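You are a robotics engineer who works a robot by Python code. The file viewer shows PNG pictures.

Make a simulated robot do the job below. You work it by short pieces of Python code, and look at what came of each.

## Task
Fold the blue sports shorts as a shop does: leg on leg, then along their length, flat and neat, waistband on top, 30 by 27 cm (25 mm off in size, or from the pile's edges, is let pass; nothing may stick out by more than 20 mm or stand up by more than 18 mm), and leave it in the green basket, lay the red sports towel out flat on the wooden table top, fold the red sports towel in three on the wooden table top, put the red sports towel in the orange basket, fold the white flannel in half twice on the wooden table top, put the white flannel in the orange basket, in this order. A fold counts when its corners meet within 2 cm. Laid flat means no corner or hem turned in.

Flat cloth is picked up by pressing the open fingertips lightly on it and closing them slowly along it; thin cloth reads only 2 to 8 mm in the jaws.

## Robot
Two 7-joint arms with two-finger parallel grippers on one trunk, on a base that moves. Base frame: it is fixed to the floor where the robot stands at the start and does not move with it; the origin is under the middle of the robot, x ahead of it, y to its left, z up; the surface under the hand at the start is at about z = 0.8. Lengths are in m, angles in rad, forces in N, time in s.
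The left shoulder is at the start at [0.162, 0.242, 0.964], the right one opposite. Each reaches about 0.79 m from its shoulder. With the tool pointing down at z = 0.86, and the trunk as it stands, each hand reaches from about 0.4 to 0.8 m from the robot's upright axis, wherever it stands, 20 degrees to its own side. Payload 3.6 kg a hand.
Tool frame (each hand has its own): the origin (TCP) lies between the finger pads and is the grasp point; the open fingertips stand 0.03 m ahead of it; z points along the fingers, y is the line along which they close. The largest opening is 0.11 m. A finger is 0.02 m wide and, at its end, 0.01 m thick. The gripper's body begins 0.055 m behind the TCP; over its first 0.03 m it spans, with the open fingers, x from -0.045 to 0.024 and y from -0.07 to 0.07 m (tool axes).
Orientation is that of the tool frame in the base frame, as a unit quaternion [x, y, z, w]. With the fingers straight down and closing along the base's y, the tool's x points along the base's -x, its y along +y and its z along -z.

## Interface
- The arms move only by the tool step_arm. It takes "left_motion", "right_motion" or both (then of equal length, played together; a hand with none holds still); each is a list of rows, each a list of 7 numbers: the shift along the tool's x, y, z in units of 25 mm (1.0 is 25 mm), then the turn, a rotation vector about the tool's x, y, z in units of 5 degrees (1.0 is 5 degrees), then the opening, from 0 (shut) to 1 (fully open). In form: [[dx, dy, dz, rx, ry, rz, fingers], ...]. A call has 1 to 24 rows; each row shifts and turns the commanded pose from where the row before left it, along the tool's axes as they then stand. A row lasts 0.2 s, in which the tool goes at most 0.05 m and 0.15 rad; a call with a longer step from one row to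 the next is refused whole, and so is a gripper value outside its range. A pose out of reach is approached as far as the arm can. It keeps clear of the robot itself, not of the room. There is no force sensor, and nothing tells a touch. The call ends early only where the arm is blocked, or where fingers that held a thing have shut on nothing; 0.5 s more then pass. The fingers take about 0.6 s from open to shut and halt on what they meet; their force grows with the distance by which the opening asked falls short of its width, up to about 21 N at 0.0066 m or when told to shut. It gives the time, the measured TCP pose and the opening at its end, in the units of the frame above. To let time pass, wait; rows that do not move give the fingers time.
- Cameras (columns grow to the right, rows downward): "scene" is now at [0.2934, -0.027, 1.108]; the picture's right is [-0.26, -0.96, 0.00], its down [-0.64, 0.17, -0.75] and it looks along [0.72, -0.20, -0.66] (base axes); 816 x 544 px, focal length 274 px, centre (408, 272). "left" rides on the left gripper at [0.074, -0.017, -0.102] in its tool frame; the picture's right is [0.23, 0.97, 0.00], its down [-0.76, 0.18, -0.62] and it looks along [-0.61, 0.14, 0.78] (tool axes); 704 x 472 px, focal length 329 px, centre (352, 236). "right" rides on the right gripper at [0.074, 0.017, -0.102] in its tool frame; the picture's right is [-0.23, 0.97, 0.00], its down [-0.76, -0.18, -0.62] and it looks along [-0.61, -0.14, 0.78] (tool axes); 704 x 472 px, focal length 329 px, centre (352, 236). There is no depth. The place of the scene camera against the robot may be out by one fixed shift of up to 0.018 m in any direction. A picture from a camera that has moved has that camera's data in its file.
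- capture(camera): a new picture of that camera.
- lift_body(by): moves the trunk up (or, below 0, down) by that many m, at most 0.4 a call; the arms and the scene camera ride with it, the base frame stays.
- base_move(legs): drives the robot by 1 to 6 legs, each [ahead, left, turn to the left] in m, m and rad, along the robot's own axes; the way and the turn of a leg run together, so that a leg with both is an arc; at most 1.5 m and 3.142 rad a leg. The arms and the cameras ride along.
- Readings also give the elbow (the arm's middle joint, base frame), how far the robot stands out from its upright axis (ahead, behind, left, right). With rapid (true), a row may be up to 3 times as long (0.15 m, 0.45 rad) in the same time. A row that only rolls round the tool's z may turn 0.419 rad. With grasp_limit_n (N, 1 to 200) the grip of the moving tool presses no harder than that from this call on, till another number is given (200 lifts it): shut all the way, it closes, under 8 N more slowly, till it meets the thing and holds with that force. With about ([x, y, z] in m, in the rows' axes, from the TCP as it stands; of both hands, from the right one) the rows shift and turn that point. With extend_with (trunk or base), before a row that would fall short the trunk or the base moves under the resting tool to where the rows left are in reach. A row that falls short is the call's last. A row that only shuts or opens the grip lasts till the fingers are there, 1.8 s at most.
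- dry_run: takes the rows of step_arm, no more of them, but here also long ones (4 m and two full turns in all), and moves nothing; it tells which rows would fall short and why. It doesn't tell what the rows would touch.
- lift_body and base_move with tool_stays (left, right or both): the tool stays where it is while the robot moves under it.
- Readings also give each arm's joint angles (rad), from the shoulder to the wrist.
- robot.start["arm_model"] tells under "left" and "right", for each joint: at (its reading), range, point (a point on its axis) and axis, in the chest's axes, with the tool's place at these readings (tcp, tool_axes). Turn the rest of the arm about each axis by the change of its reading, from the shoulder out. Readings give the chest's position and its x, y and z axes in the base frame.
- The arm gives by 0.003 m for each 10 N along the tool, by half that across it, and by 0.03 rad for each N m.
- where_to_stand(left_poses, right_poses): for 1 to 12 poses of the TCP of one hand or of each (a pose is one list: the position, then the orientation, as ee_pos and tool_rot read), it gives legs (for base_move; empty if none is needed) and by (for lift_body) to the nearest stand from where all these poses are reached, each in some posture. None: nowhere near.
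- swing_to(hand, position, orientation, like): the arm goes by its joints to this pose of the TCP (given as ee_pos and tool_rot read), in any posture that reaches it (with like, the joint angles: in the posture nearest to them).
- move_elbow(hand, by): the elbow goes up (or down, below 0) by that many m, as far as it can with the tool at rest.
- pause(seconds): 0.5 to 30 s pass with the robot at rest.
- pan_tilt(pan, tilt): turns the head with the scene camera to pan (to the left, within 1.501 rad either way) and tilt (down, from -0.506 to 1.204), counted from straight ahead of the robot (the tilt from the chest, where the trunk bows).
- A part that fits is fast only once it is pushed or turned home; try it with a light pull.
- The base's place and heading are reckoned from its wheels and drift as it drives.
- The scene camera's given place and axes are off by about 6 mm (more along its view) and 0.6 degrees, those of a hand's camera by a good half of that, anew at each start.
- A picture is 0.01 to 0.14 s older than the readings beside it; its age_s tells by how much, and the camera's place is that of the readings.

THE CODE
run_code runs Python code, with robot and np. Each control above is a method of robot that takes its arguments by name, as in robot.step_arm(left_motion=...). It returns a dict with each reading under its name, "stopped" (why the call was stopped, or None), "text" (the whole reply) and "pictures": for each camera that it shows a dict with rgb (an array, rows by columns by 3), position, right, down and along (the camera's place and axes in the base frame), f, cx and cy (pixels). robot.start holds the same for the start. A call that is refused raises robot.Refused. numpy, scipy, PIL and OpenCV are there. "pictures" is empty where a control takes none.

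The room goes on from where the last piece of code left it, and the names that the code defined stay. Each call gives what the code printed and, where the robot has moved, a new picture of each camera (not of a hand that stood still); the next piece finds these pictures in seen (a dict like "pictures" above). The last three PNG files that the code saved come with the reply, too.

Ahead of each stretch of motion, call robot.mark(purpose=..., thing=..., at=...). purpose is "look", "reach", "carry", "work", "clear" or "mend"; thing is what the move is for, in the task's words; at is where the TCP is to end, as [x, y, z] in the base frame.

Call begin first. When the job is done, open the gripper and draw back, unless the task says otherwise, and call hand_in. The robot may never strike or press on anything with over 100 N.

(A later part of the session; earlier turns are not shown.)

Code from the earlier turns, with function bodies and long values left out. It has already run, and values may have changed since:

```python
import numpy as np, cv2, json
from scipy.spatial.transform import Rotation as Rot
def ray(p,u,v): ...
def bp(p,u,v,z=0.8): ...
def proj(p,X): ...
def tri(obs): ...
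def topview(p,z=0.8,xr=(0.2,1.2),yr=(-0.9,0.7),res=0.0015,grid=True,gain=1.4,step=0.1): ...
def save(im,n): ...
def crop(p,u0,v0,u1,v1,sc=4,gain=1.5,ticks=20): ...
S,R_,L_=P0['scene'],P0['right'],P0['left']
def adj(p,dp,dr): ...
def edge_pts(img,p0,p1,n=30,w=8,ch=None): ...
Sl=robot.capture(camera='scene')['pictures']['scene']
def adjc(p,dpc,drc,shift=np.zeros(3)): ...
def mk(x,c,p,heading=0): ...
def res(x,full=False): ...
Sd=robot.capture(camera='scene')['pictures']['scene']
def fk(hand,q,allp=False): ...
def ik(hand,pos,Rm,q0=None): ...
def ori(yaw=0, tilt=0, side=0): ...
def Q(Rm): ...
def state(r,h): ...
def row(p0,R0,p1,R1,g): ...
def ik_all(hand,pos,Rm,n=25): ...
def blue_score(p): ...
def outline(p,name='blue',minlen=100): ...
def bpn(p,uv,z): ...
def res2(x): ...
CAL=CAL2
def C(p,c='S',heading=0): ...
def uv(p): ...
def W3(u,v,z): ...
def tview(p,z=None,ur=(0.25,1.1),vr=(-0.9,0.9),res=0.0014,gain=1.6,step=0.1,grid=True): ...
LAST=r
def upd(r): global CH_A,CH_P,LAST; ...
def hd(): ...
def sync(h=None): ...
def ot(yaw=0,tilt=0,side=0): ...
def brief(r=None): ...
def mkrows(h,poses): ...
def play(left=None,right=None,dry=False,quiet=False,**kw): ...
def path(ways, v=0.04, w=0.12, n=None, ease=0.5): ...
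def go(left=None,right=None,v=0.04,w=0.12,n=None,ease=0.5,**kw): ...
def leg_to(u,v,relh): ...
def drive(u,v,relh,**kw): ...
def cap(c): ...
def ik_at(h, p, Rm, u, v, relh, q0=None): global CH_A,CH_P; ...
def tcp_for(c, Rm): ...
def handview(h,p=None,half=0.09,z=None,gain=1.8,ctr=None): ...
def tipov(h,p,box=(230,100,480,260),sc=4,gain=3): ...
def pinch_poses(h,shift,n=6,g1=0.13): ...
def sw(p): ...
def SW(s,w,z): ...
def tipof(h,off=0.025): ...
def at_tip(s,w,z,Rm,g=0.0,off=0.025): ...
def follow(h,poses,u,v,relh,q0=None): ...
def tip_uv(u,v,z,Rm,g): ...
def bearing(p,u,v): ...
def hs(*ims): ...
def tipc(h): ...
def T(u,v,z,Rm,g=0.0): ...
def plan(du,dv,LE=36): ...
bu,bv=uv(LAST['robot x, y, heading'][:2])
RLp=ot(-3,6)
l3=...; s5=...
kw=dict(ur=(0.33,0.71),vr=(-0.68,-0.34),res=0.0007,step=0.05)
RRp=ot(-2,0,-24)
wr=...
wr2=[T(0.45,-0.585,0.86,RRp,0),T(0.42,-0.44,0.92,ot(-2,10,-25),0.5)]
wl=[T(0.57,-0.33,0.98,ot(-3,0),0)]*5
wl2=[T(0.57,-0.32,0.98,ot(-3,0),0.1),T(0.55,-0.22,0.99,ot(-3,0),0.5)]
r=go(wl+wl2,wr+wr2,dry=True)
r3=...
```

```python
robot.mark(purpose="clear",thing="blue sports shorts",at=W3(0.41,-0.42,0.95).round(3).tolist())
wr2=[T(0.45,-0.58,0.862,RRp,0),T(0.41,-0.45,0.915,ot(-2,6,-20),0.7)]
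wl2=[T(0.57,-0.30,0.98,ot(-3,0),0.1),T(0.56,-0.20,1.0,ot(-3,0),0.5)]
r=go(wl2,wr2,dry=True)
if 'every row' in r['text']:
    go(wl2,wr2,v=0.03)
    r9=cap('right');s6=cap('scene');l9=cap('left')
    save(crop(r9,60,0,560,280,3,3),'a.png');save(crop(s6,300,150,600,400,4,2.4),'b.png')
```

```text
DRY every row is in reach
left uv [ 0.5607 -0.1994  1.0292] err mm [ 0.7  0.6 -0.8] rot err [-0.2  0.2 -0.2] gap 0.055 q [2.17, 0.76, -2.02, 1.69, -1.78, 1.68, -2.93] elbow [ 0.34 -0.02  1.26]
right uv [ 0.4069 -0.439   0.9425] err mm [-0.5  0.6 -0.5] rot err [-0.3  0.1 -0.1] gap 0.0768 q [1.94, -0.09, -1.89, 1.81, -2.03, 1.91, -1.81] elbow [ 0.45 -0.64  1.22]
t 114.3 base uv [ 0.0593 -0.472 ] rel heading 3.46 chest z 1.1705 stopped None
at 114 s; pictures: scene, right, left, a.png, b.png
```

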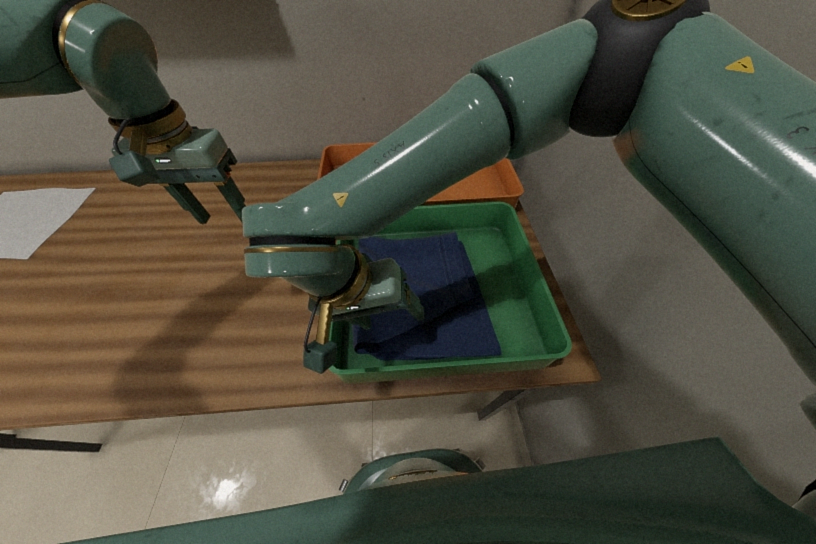

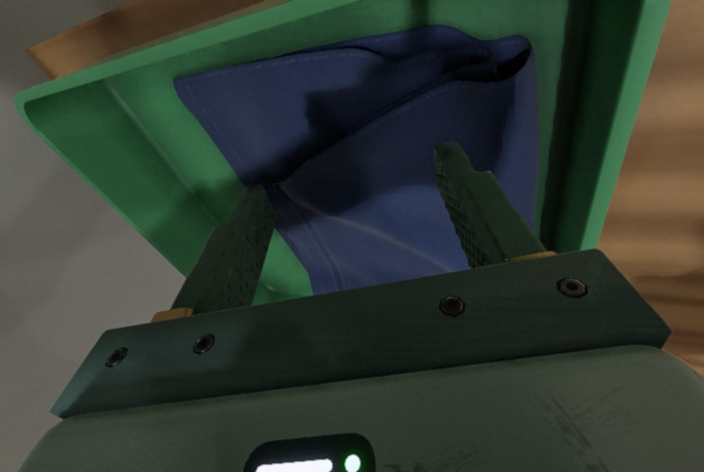

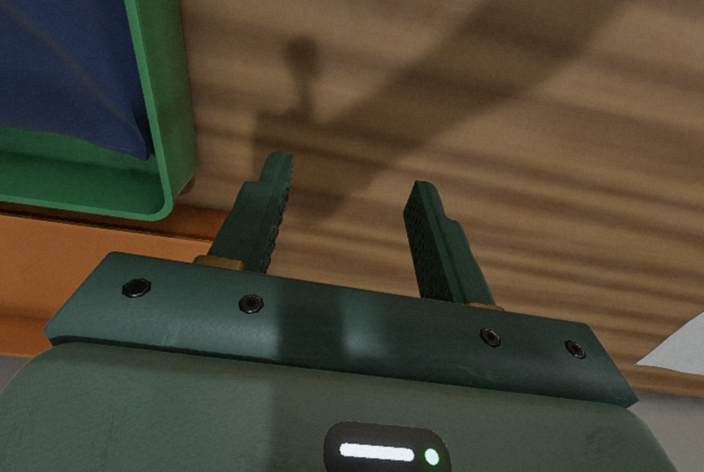

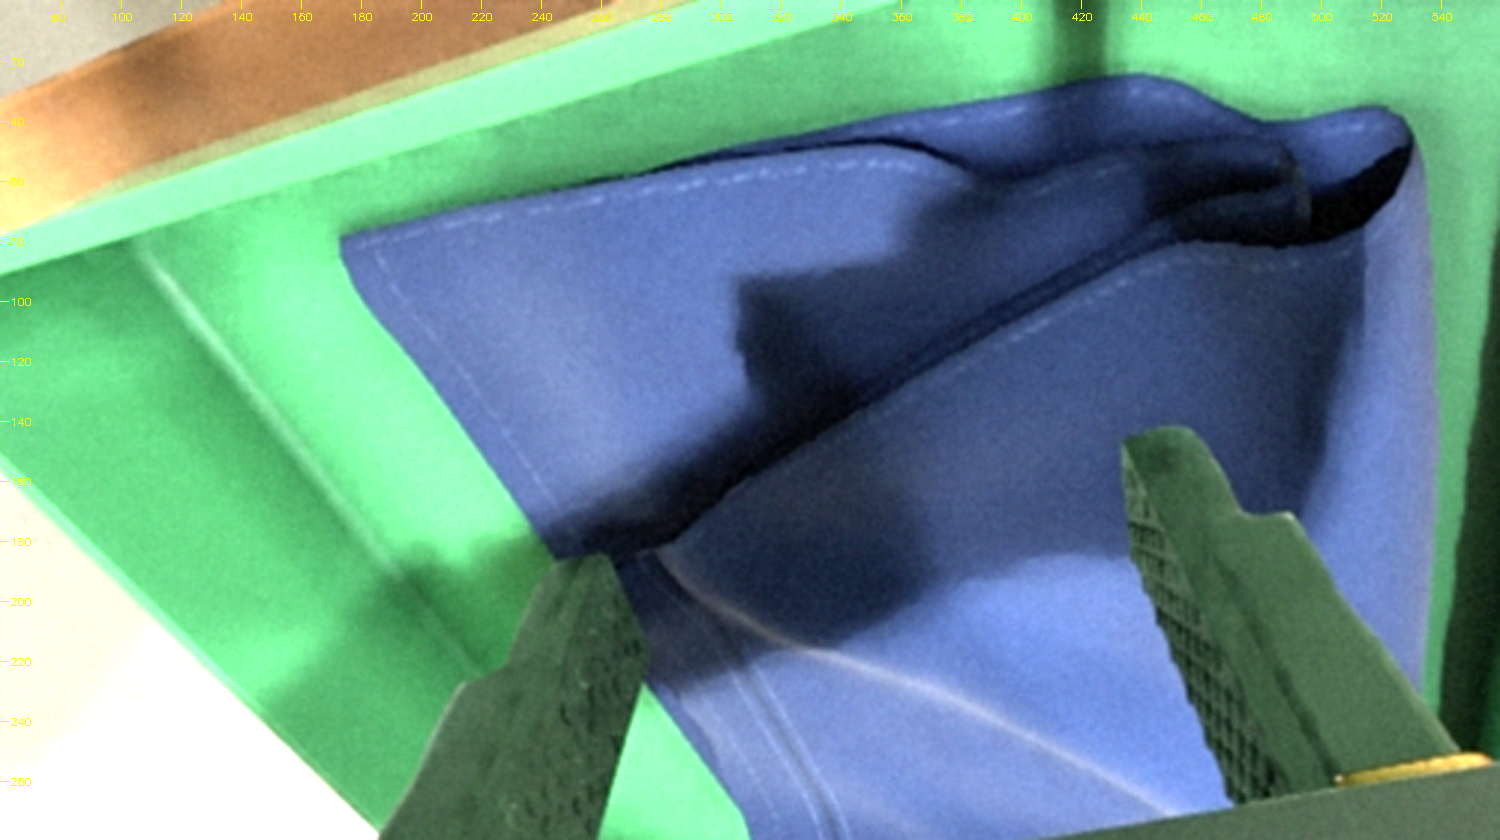

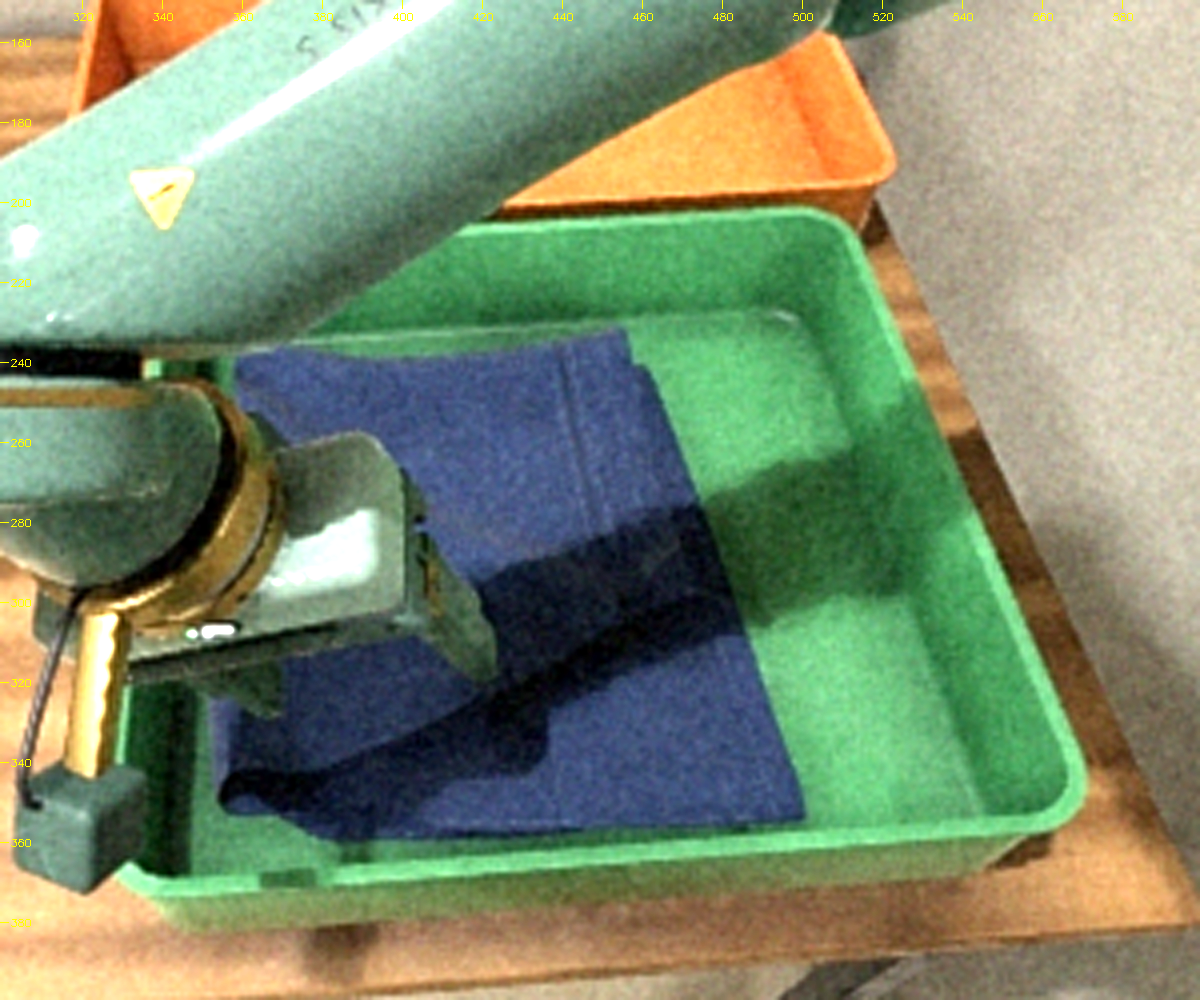

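```python
l3b=mk(CAL,'L',seen['left'],hd()) if False else None
for nm,o in(('waist notch',[(r3,398,180),(r9,278,182.5)]),('far crest',[(l9,146,159),(s6,359,237)]),('crease near top',[(r9,490,81),(s6,363,342)]),('hem corner',[(r9,173,79),(s6,500,354)])):
    X,e=tri(o);print(nm,uv(X).round(3),e)
im=tview(s6,z=0.818,gain=2.4,ur=(0.33,0.71),vr=(-0.68,-0.34),res=0.0006,step=0.05)
save(hs(im,tview(r9,z=0.82,gain=2.6,ur=(0.33,0.71),vr=(-0.68,-0.34),res=0.0006,step=0.05)),'t1.png')
save(crop(l9,0,0,240,240,4,3),'a.png')
```

```text
waist notch [ 0.46  -0.567  0.834] [array([0.7, 3.8]), array([-0.6, -1.7])]
far crest [ 0.649 -0.38   0.845] [array([ 0.9, -1.5]), array([ 0.2, -0.7])]
crease near top [ 0.394 -0.397  0.862] [array([0. , 0.2]), array([-0.,  0.])]
hem corner [ 0.372 -0.635  0.812] [array([0.1, 0.5]), array([-0. ,  0.2])]
at 114 s; pictures: t1.png, a.png
```

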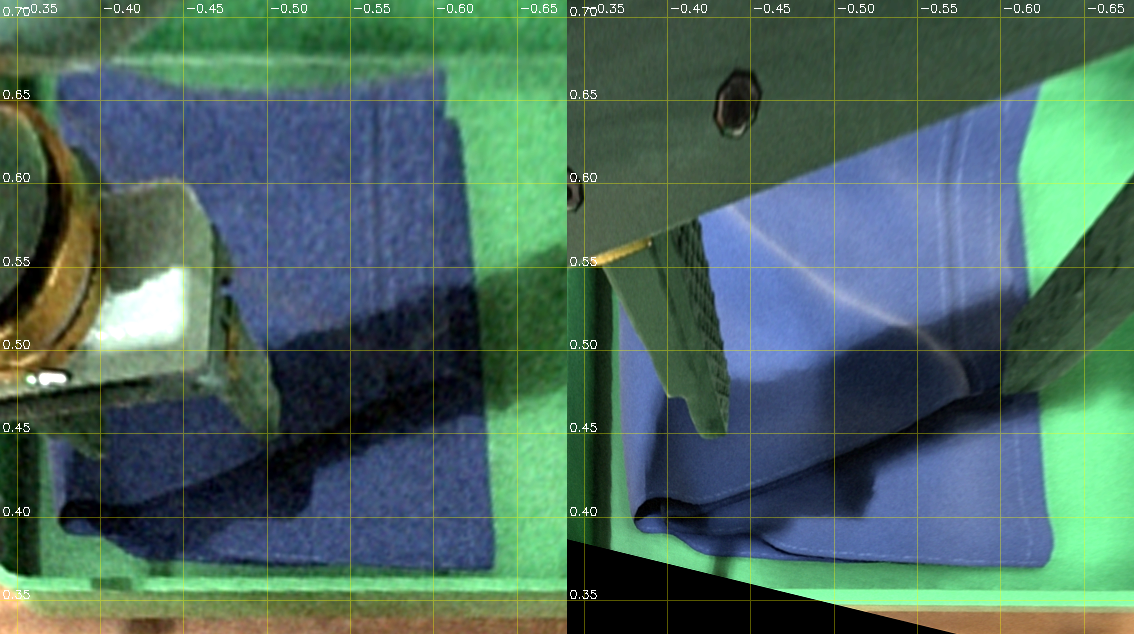

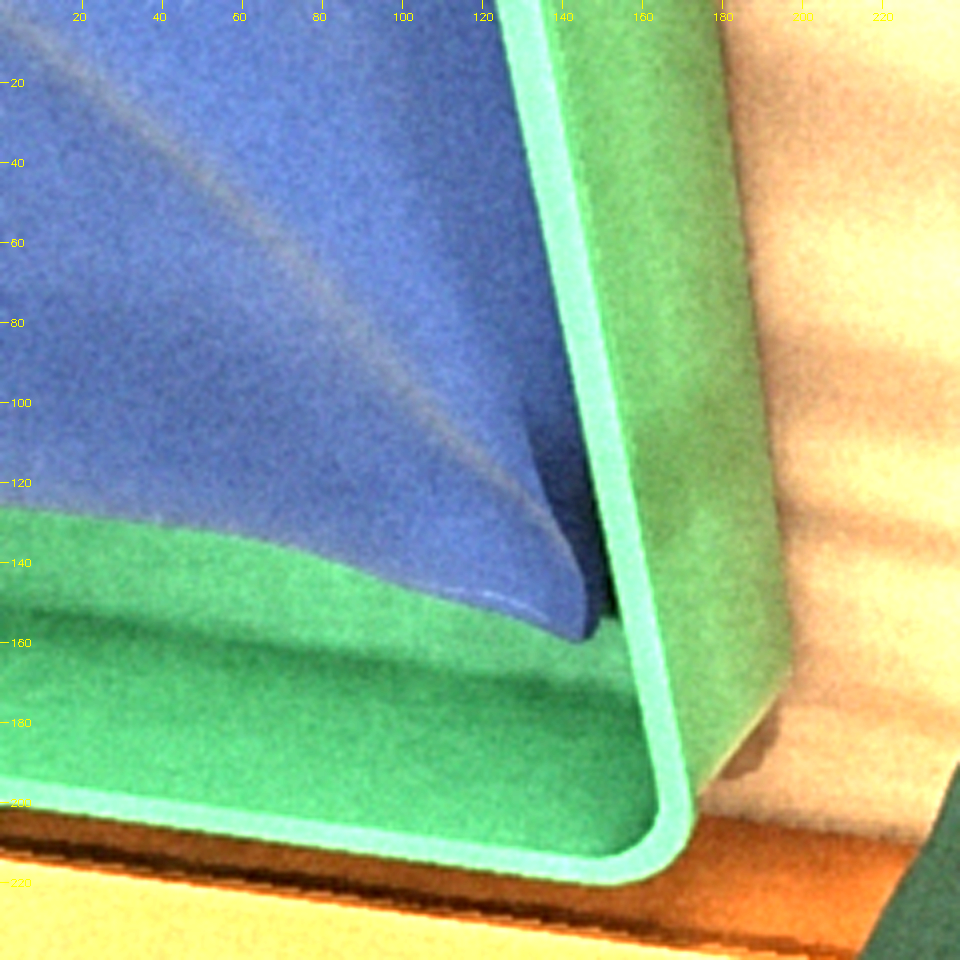

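```python
def fakecam(h,uvz,Rm,ref):
    tp,R0=state(LAST,h);q=dict(ref)
    q['position']=W3(*uvz)+Rm@(R0.T@(ref['position']-tp))
    for k in('right','down','along'): q[k]=Rm@(R0.T@ref[k])
    return q
def rerr(e,Rm): return Rot.from_rotvec(np.radians(e)).as_matrix()@Rm
lA=fakecam('left',(0.5712,-0.3288,1.0103),rerr([-0.4,0,-0.2],ot(-3,0)),l9)
X,e=tri([(lA,275,177),(l9,146,159)]);print('crest',uv(X).round(4),e)
X,e=tri([(lA,275,177),(l9,146,159),(s6,359,237)]);print('crest',uv(X).round(4),e)
X,e=tri([(lA,27,137),(l3,72,149),(s6,455.5,231.5)]);print('waist far',uv(X).round(4),e)
X,e=tri([(lA,73,137),(l3,121,150),(s6,441,235.5)]);print('waist seam far',uv(X).round(4),e)
rA=fakecam('right',(0.442,-0.3954,0.8622),ot(-2,0),r9)
X,e=tri([(rA,340,108),(r9,496,81)]);print('near loop top',uv(X).round(4),e)
X,e=tri([(rA,282,119),(r9,451,80)]);print('near top kink',uv(X).round(4),e)
X,e=tri([(rA,259,50),(r9,440,24)]);print('bottom leg',uv(X).round(4),e)
X,e=tri([(rA,207,98),(r9,388,59)]);print('inner leg notch',uv(X).round(4),e)
```

```text
crest [ 0.6605 -0.3915  0.8263] [array([-0.1,  1.1]), array([ 0.1, -1. ])]
crest [ 0.6488 -0.3826  0.8451] [array([6.2, 1.3]), array([-2.6, -2.2]), array([ 1.5, -0.7])]
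waist far [ 0.6511 -0.5997  0.8403] [array([-0.7, -0.1]), array([ 1.8, -0.7]), array([ 0.2, -0.4])]
waist seam far [ 0.6488 -0.5664  0.8322] [array([0.4, 0.5]), array([ 0.4, -1.2]), array([ 0.2, -0.3])]
near loop top [ 0.4123 -0.3951  0.8162] [array([-2.6,  2.9]), array([ 2.7, -2. ])]
near top kink [ 0.4119 -0.4222  0.807 ] [array([-0. ,  0.1]), array([ 0.1, -0.1])]
bottom leg [ 0.386  -0.4288  0.7818] [array([-1.5,  2.2]), array([ 1.6, -1.7])]
inner leg notch [ 0.4008 -0.468   0.7753] [array([-1.2,  3.1]), array([ 1.4, -2.3])]
at 114 s; pictures: none, as the robot has not moved
```

```python
robot.mark(purpose="clear",thing="blue sports shorts",at=W3(0.45,-0.45,1.06).round(3).tolist())
go([T(0.52,-0.19,1.04,ot(3,4),0.5)],[T(0.45,-0.45,1.03,ot(0,4,-5),0.5)],v=0.035,quiet=True)
r10=cap('right');save(r10['rgb'],'shorts_done.png')
robot.mark(purpose="reach",thing="red sports towel",at=W3(0.50,0.62,1.07).round(3).tolist())
drive(0.04,0.40,0)
r=upd(robot.pan_tilt(pan=0.2,tilt=0.95))
s7=cap('scene');print(LAST['stands out'])
```

```text
left uv [0.5127 0.6562 1.0695] err mm [0. 0. 0.] rot err [0. 0. 0.] gap 0.055 q [2.3, 0.9, -2.0, 1.9, -1.83, 1.74, -2.76] elbow [0.3  0.87 1.27]
right uv [0.4282 0.4023 1.0598] err mm [0. 0. 0.] rot err [0. 0. 0.] gap 0.0548 q [2.09, 0.17, -1.66, 1.85, -1.9, 1.88, -2.04] elbow [0.41 0.13 1.27]
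t 120.8 base uv [0.0362 0.3951] rel heading 0.08 chest z 1.171 stopped None
[0.52, 0.31, 0.55, 0.32]
at 122 s; pictures: scene, right, left, shorts_done.png
```

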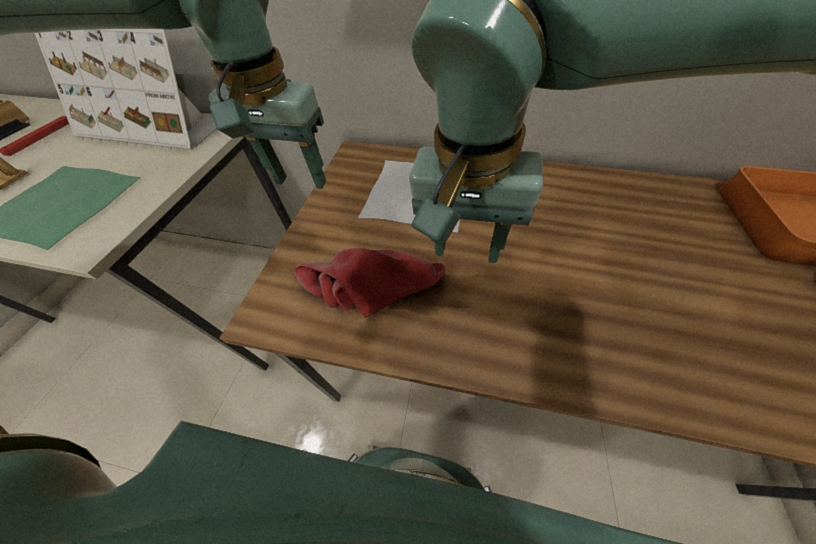

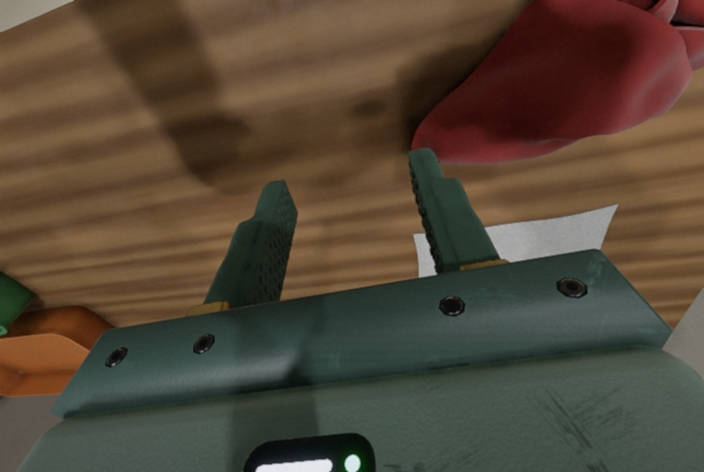

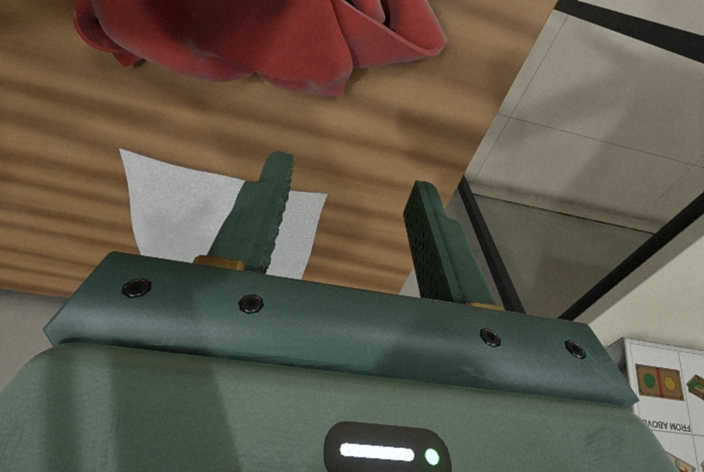

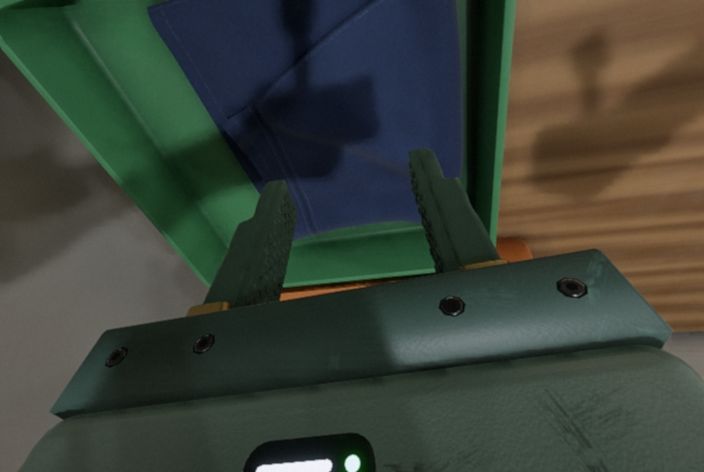

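```python
l11=cap('left');r11=cap('right')
save(np.vstack([crop(s7,280,235,460,330,8,2.6),crop(Sl,240,165,420,260,8,2.0)]),'a.png')
save(np.vstack([crop(Sd,20,0,308,135,5,2.2),crop(S,0,250,288,385,5,2.2)]),'b.png')
save(np.vstack([crop(l11,60,0,460,110,3,2.2)[::-1,::-1],crop(r11,304,0,704,180,3,2.2)[::-1,::-1]]),'c.png')
```

```text
at 122 s; pictures: a.png, b.png, c.png
```

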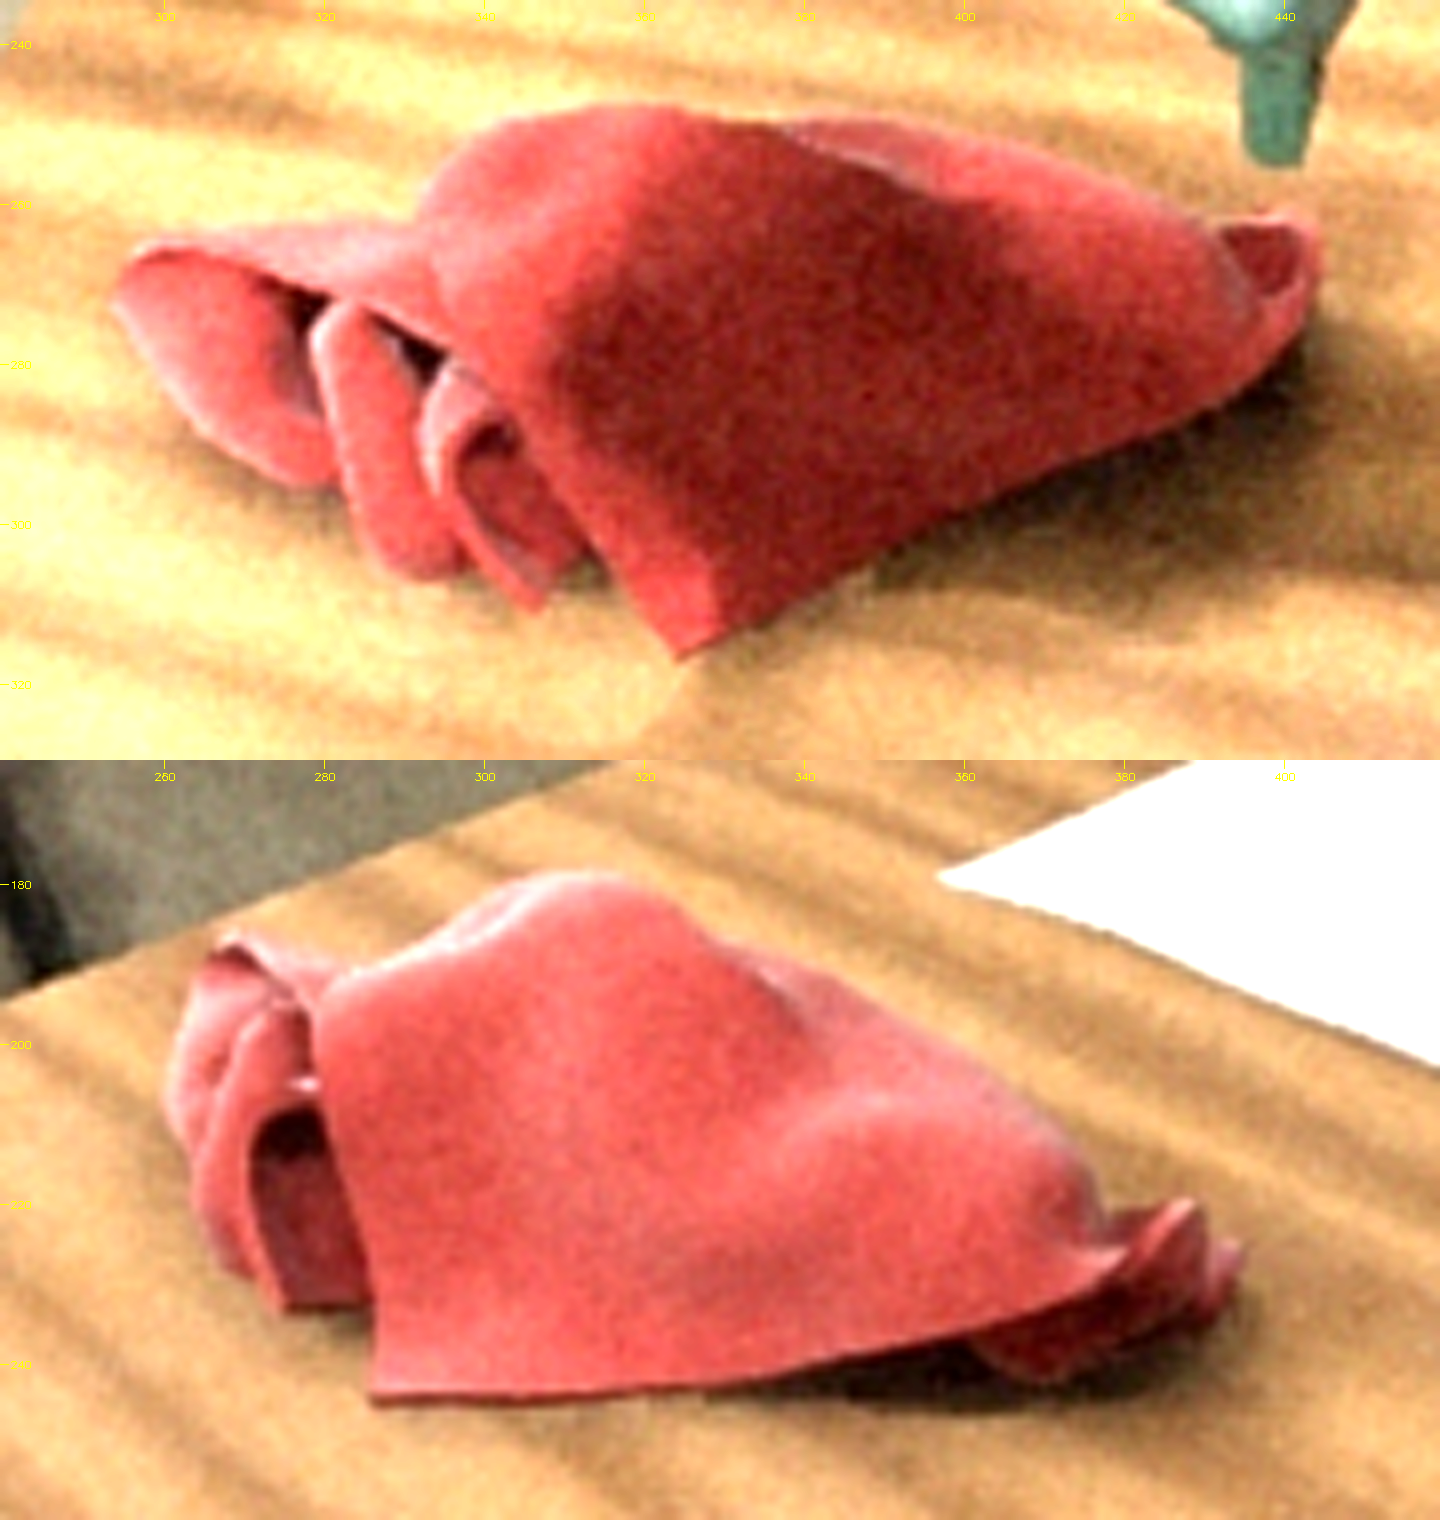

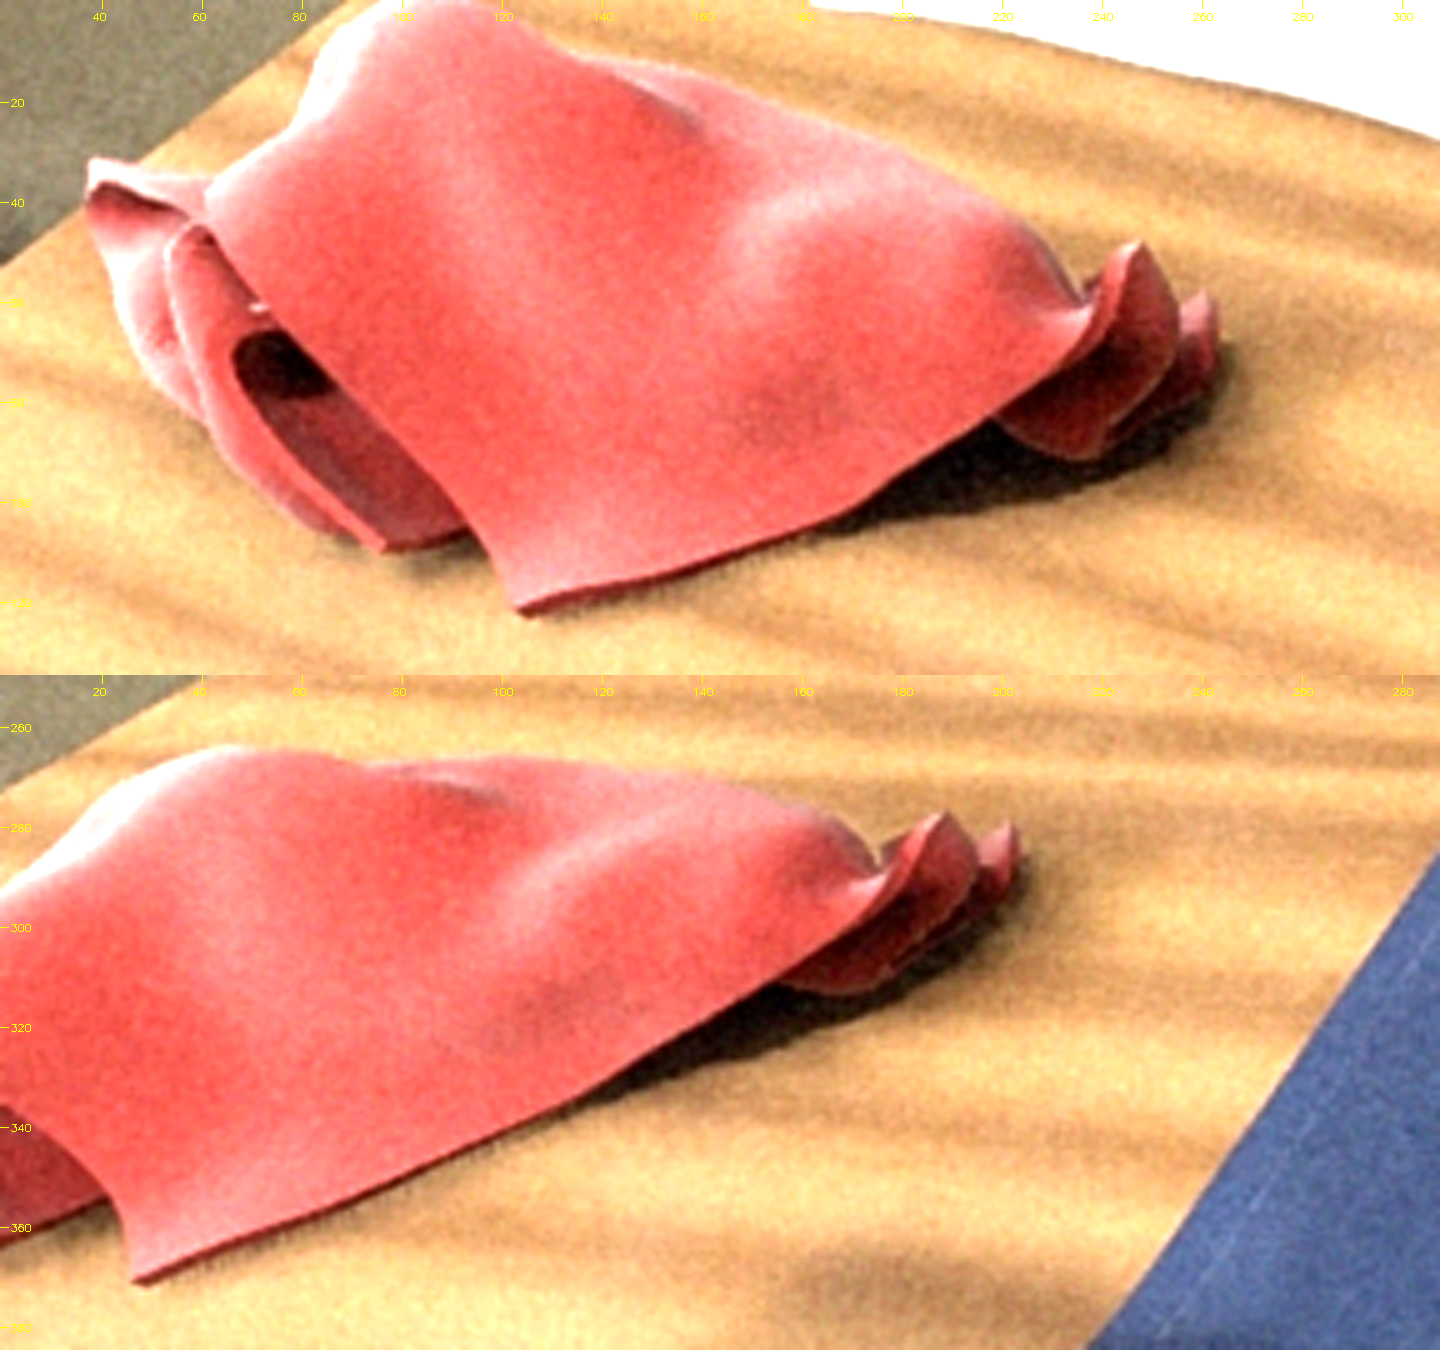

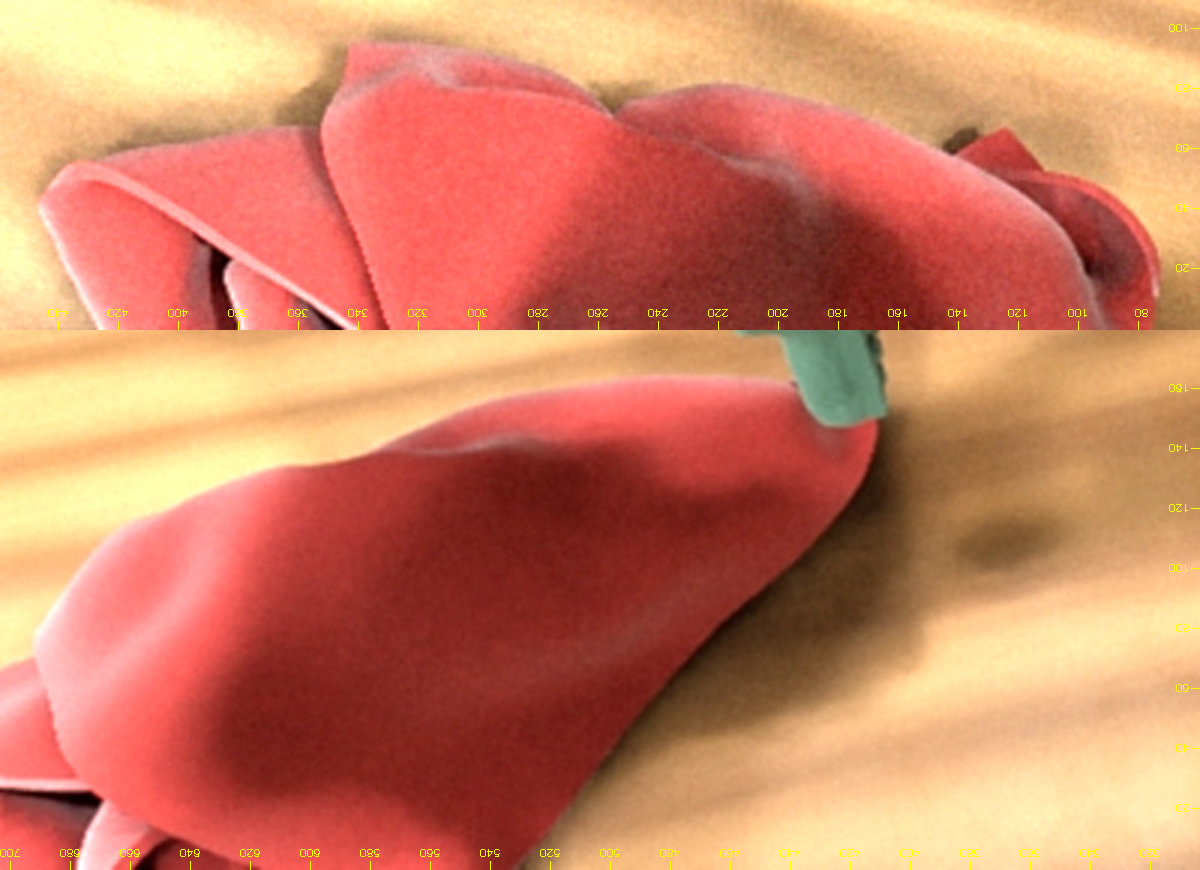

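```python
print('table check',uv(bp(s7,221,338,0.80)).round(3),uv(bp(s7,343,142,0.80)).round(3),'flannel',uv(bp(s7,359.5,218,0.802)).round(3),uv(bp(l11,119,149,0.802)).round(3),uv(bp(l11,327,194,0.802)).round(3))
for nm,o in(('C1',[(s7,364.5,317),(C(Sl),286.5,244.5)]),('C2',[(s7,347,310.5),(C(Sl),275,233)]),('left tip',[(s7,294,271),(l11,446,41)]),('peak edge',[(s7,332,262),(l11,352,68)])):
    X,e=tri(o);print(nm,uv(X).round(3),e)
print('C1',uv(bp(s7,364.5,317,0.803)).round(3),'C2',uv(bp(s7,347,310.5,0.803)).round(3))
for z in(0.803,0.82,0.84): print(z,'C3',uv(bp(l11,343,95,z)).round(3),'C4',uv(bp(l11,125,67,z)).round(3))
```

```text
table check [0.322 0.824 0.8  ] [1.032 0.823 0.8  ] flannel [0.687 0.657 0.802] [0.682 0.398 0.802] [0.686 0.655 0.802]
C1 [0.414 0.562 0.807] [array([-0.2,  0.8]), array([ 0.6, -0.6])]
C2 [0.416 0.597 0.816] [array([-0.3,  1.1]), array([ 0.8, -0.8])]
left tip [0.476 0.727 0.838] [array([ 1. , -0.3]), array([ 2.4, -1.2])]
peak edge [0.513 0.653 0.842] [array([ 1.8, -1.2]), array([ 4. , -3.3])]
C1 [0.417 0.563 0.803] C2 [0.424 0.602 0.803]
0.803 C3 [0.555 0.649 0.803] C4 [0.581 0.426 0.803]
0.82 C3 [0.549 0.648 0.82 ] C4 [0.574 0.436 0.82 ]
0.84 C3 [0.543 0.648 0.84 ] C4 [0.566 0.448 0.84 ]
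at 122 s; pictures: none, as the robot has not moved
```

```python
wl=[T(0.545,0.655,0.96,ot(8,-20),0.5)];wr=[T(0.40,0.43,0.96,ot(-20,0),0.5)]
r=go(wl,wr,dry=True)
robot.mark(purpose="reach",thing="red sports towel",at=wl[0][0].round(3).tolist())
if 'every row' in r['text']:
    go(wl,wr,v=0.03)
    l12=cap('left');r12=cap('right')
    save(crop(l12,60,0,560,280,3,2.2)[::-1,::-1].copy(),'a.png')
```

```text
DRY every row is in reach
left uv [0.5544 0.6576 0.9892] err mm [-0.7  1.2  1. ] rot err [ 0.  -1.   0.9] gap 0.055 q [2.0, 0.66, -2.01, 1.37, -1.7, 1.94, -3.01] elbow [0.37 0.81 1.23]
right uv [0.3998 0.4297 0.9897] err mm [-0.2 -0.3 -0.3] rot err [-0.  -0.1  0. ] gap 0.0548 q [1.87, 0.14, -1.66, 1.91, -2.01, 1.76, -1.57] elbow [0.43 0.14 1.21]
t 123.9 base uv [0.0361 0.3947] rel heading 0.08 chest z 1.1707 stopped None
at 124 s; pictures: scene, right, left, a.png
```

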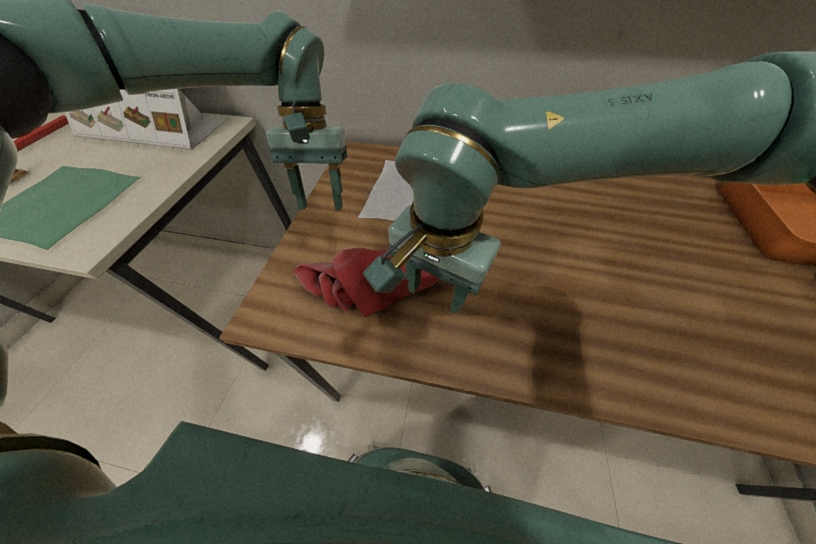

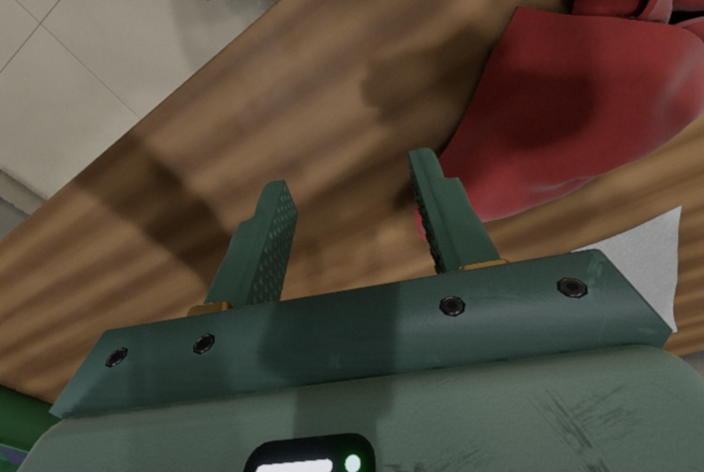

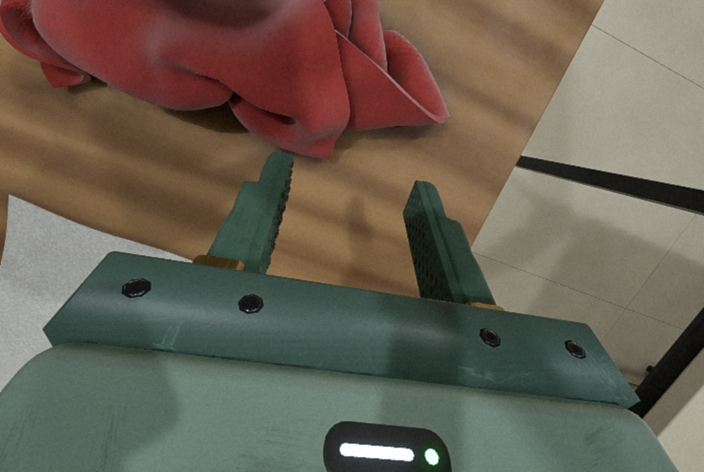

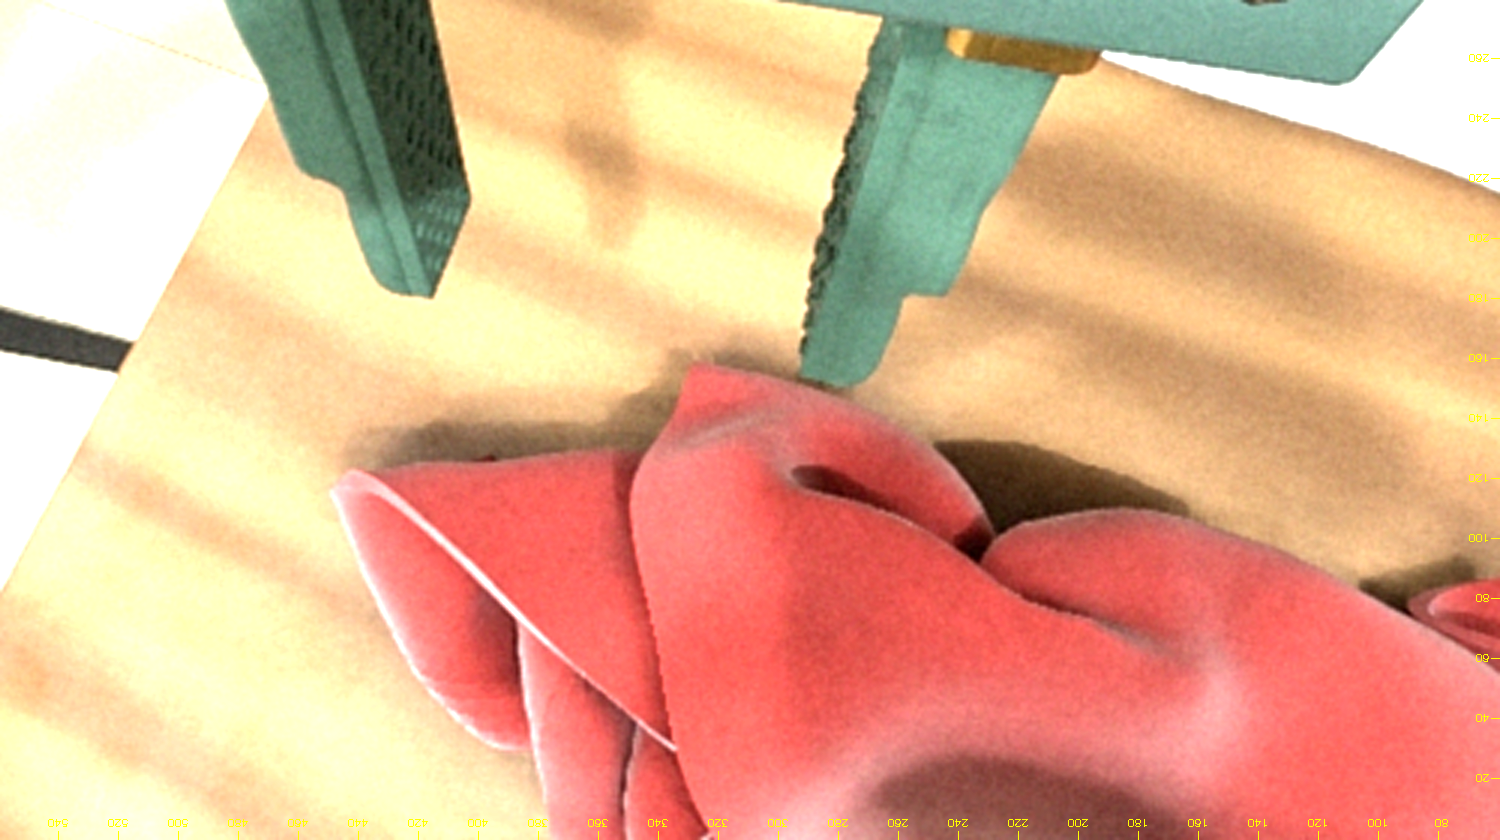

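```python
for nm,o in(('C3',[(l11,343,95),(l12,327.5,158.5)]),('edge shoulder',[(l11,352,68),(l12,349,116)]),('dimple',[(l11,312,82),(l12,296,122)]),('cross',[(l11,254,70),(l12,233,95)]),('left tip',[(l11,446,41),(l12,449,115)]),('C4',[(l11,125,67),(l12,54,88)]),('C1',[(s7,364.5,317),(r12,518,7)]),('flannel',[(l11,119,149),(l12,9,194)])):
    X,e=tri(o);print(nm,uv(X).round(3),e)
save(hs(tview(l12,z=0.82,ur=(0.44,0.64),vr=(0.40,0.76),res=0.0005,step=0.02,gain=2)),'t1.png')
save(tview(r12,z=0.805,ur=(0.38,0.56),vr=(0.45,0.68),res=0.0004,step=0.02,gain=2.4),'t2.png')
```

```text
C3 [0.55  0.648 0.817] [array([-0.9, -0.3]), array([1.1, 0.5])]
edge shoulder [0.513 0.649 0.858] [array([-0.6, -0.3]), array([0.7, 0.4])]
dimple [0.53  0.617 0.865] [array([-1.7, -0.4]), array([2.1, 0.8])]
cross [0.529 0.572 0.873] [array([1.6, 0.1]), array([-2. , -0.6])]
left tip [0.48  0.729 0.822] [array([-0.3, -0.2]), array([0.3, 0.3])]
C4 [0.576 0.433 0.815] [array([-0.1,  0. ]), array([0.2, 0. ])]
C1 [0.415 0.559 0.805] [array([1.4, 0.7]), array([ 4.8, -2.1])]
flannel [0.678 0.402 0.808] [array([ 0.3, -0.2]), array([-0.7,  0.2])]
at 124 s; pictures: t1.png, t2.png
```

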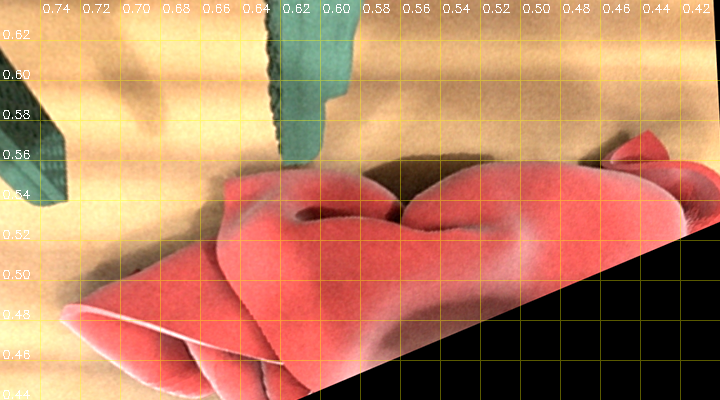

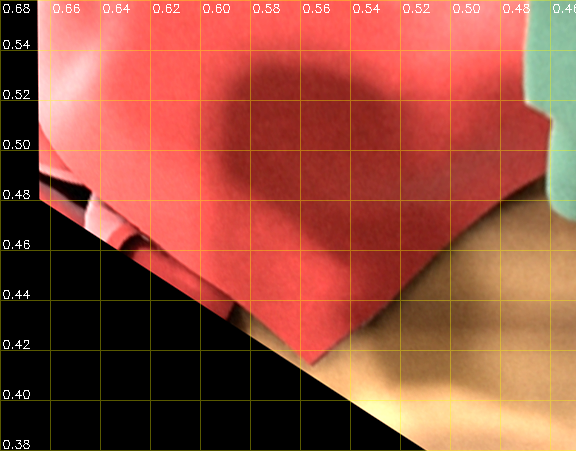

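```python
def curve_tri(pa,ca,pb,cb):
    cb=np.array(cb,float);t=np.linspace(0,len(cb)-1,200);cbi=np.stack([np.interp(t,range(len(cb)),cb[:,k]) for k in(0,1)],1)
    for a in ca:
        best=min((tri([(pa,*a),(pb,*b)]) for b in cbi),key=lambda x:np.abs(x[1]).sum())
        print(a,uv(best[0]).round(3),np.abs(best[1]).sum().round(1))
save(np.vstack([crop(l11,220,20,400,110,8,2.0,ticks=10),crop(l12,200,70,380,170,8,2.0,ticks=10)]),'a.png')
curve_tri(l12,[(327,158.5),(310,155.5),(290,149),(270,141),(250,130),(237,115)],l11,[(343,95),(325,95.5),(310,94),(295,91),(280,86),(266,79),(256,72)])
```

```text
(327, 158.5) [0.55  0.646 0.82 ] 0.2
(310, 155.5) [0.553 0.632 0.824] 0.4
(290, 149) [0.553 0.615 0.83 ] 0.0
(270, 141) [0.552 0.599 0.832] 0.3
(250, 130) [0.55  0.582 0.833] 0.0
(237, 115) [0.542 0.573 0.847] 0.0
at 124 s; pictures: a.png
```

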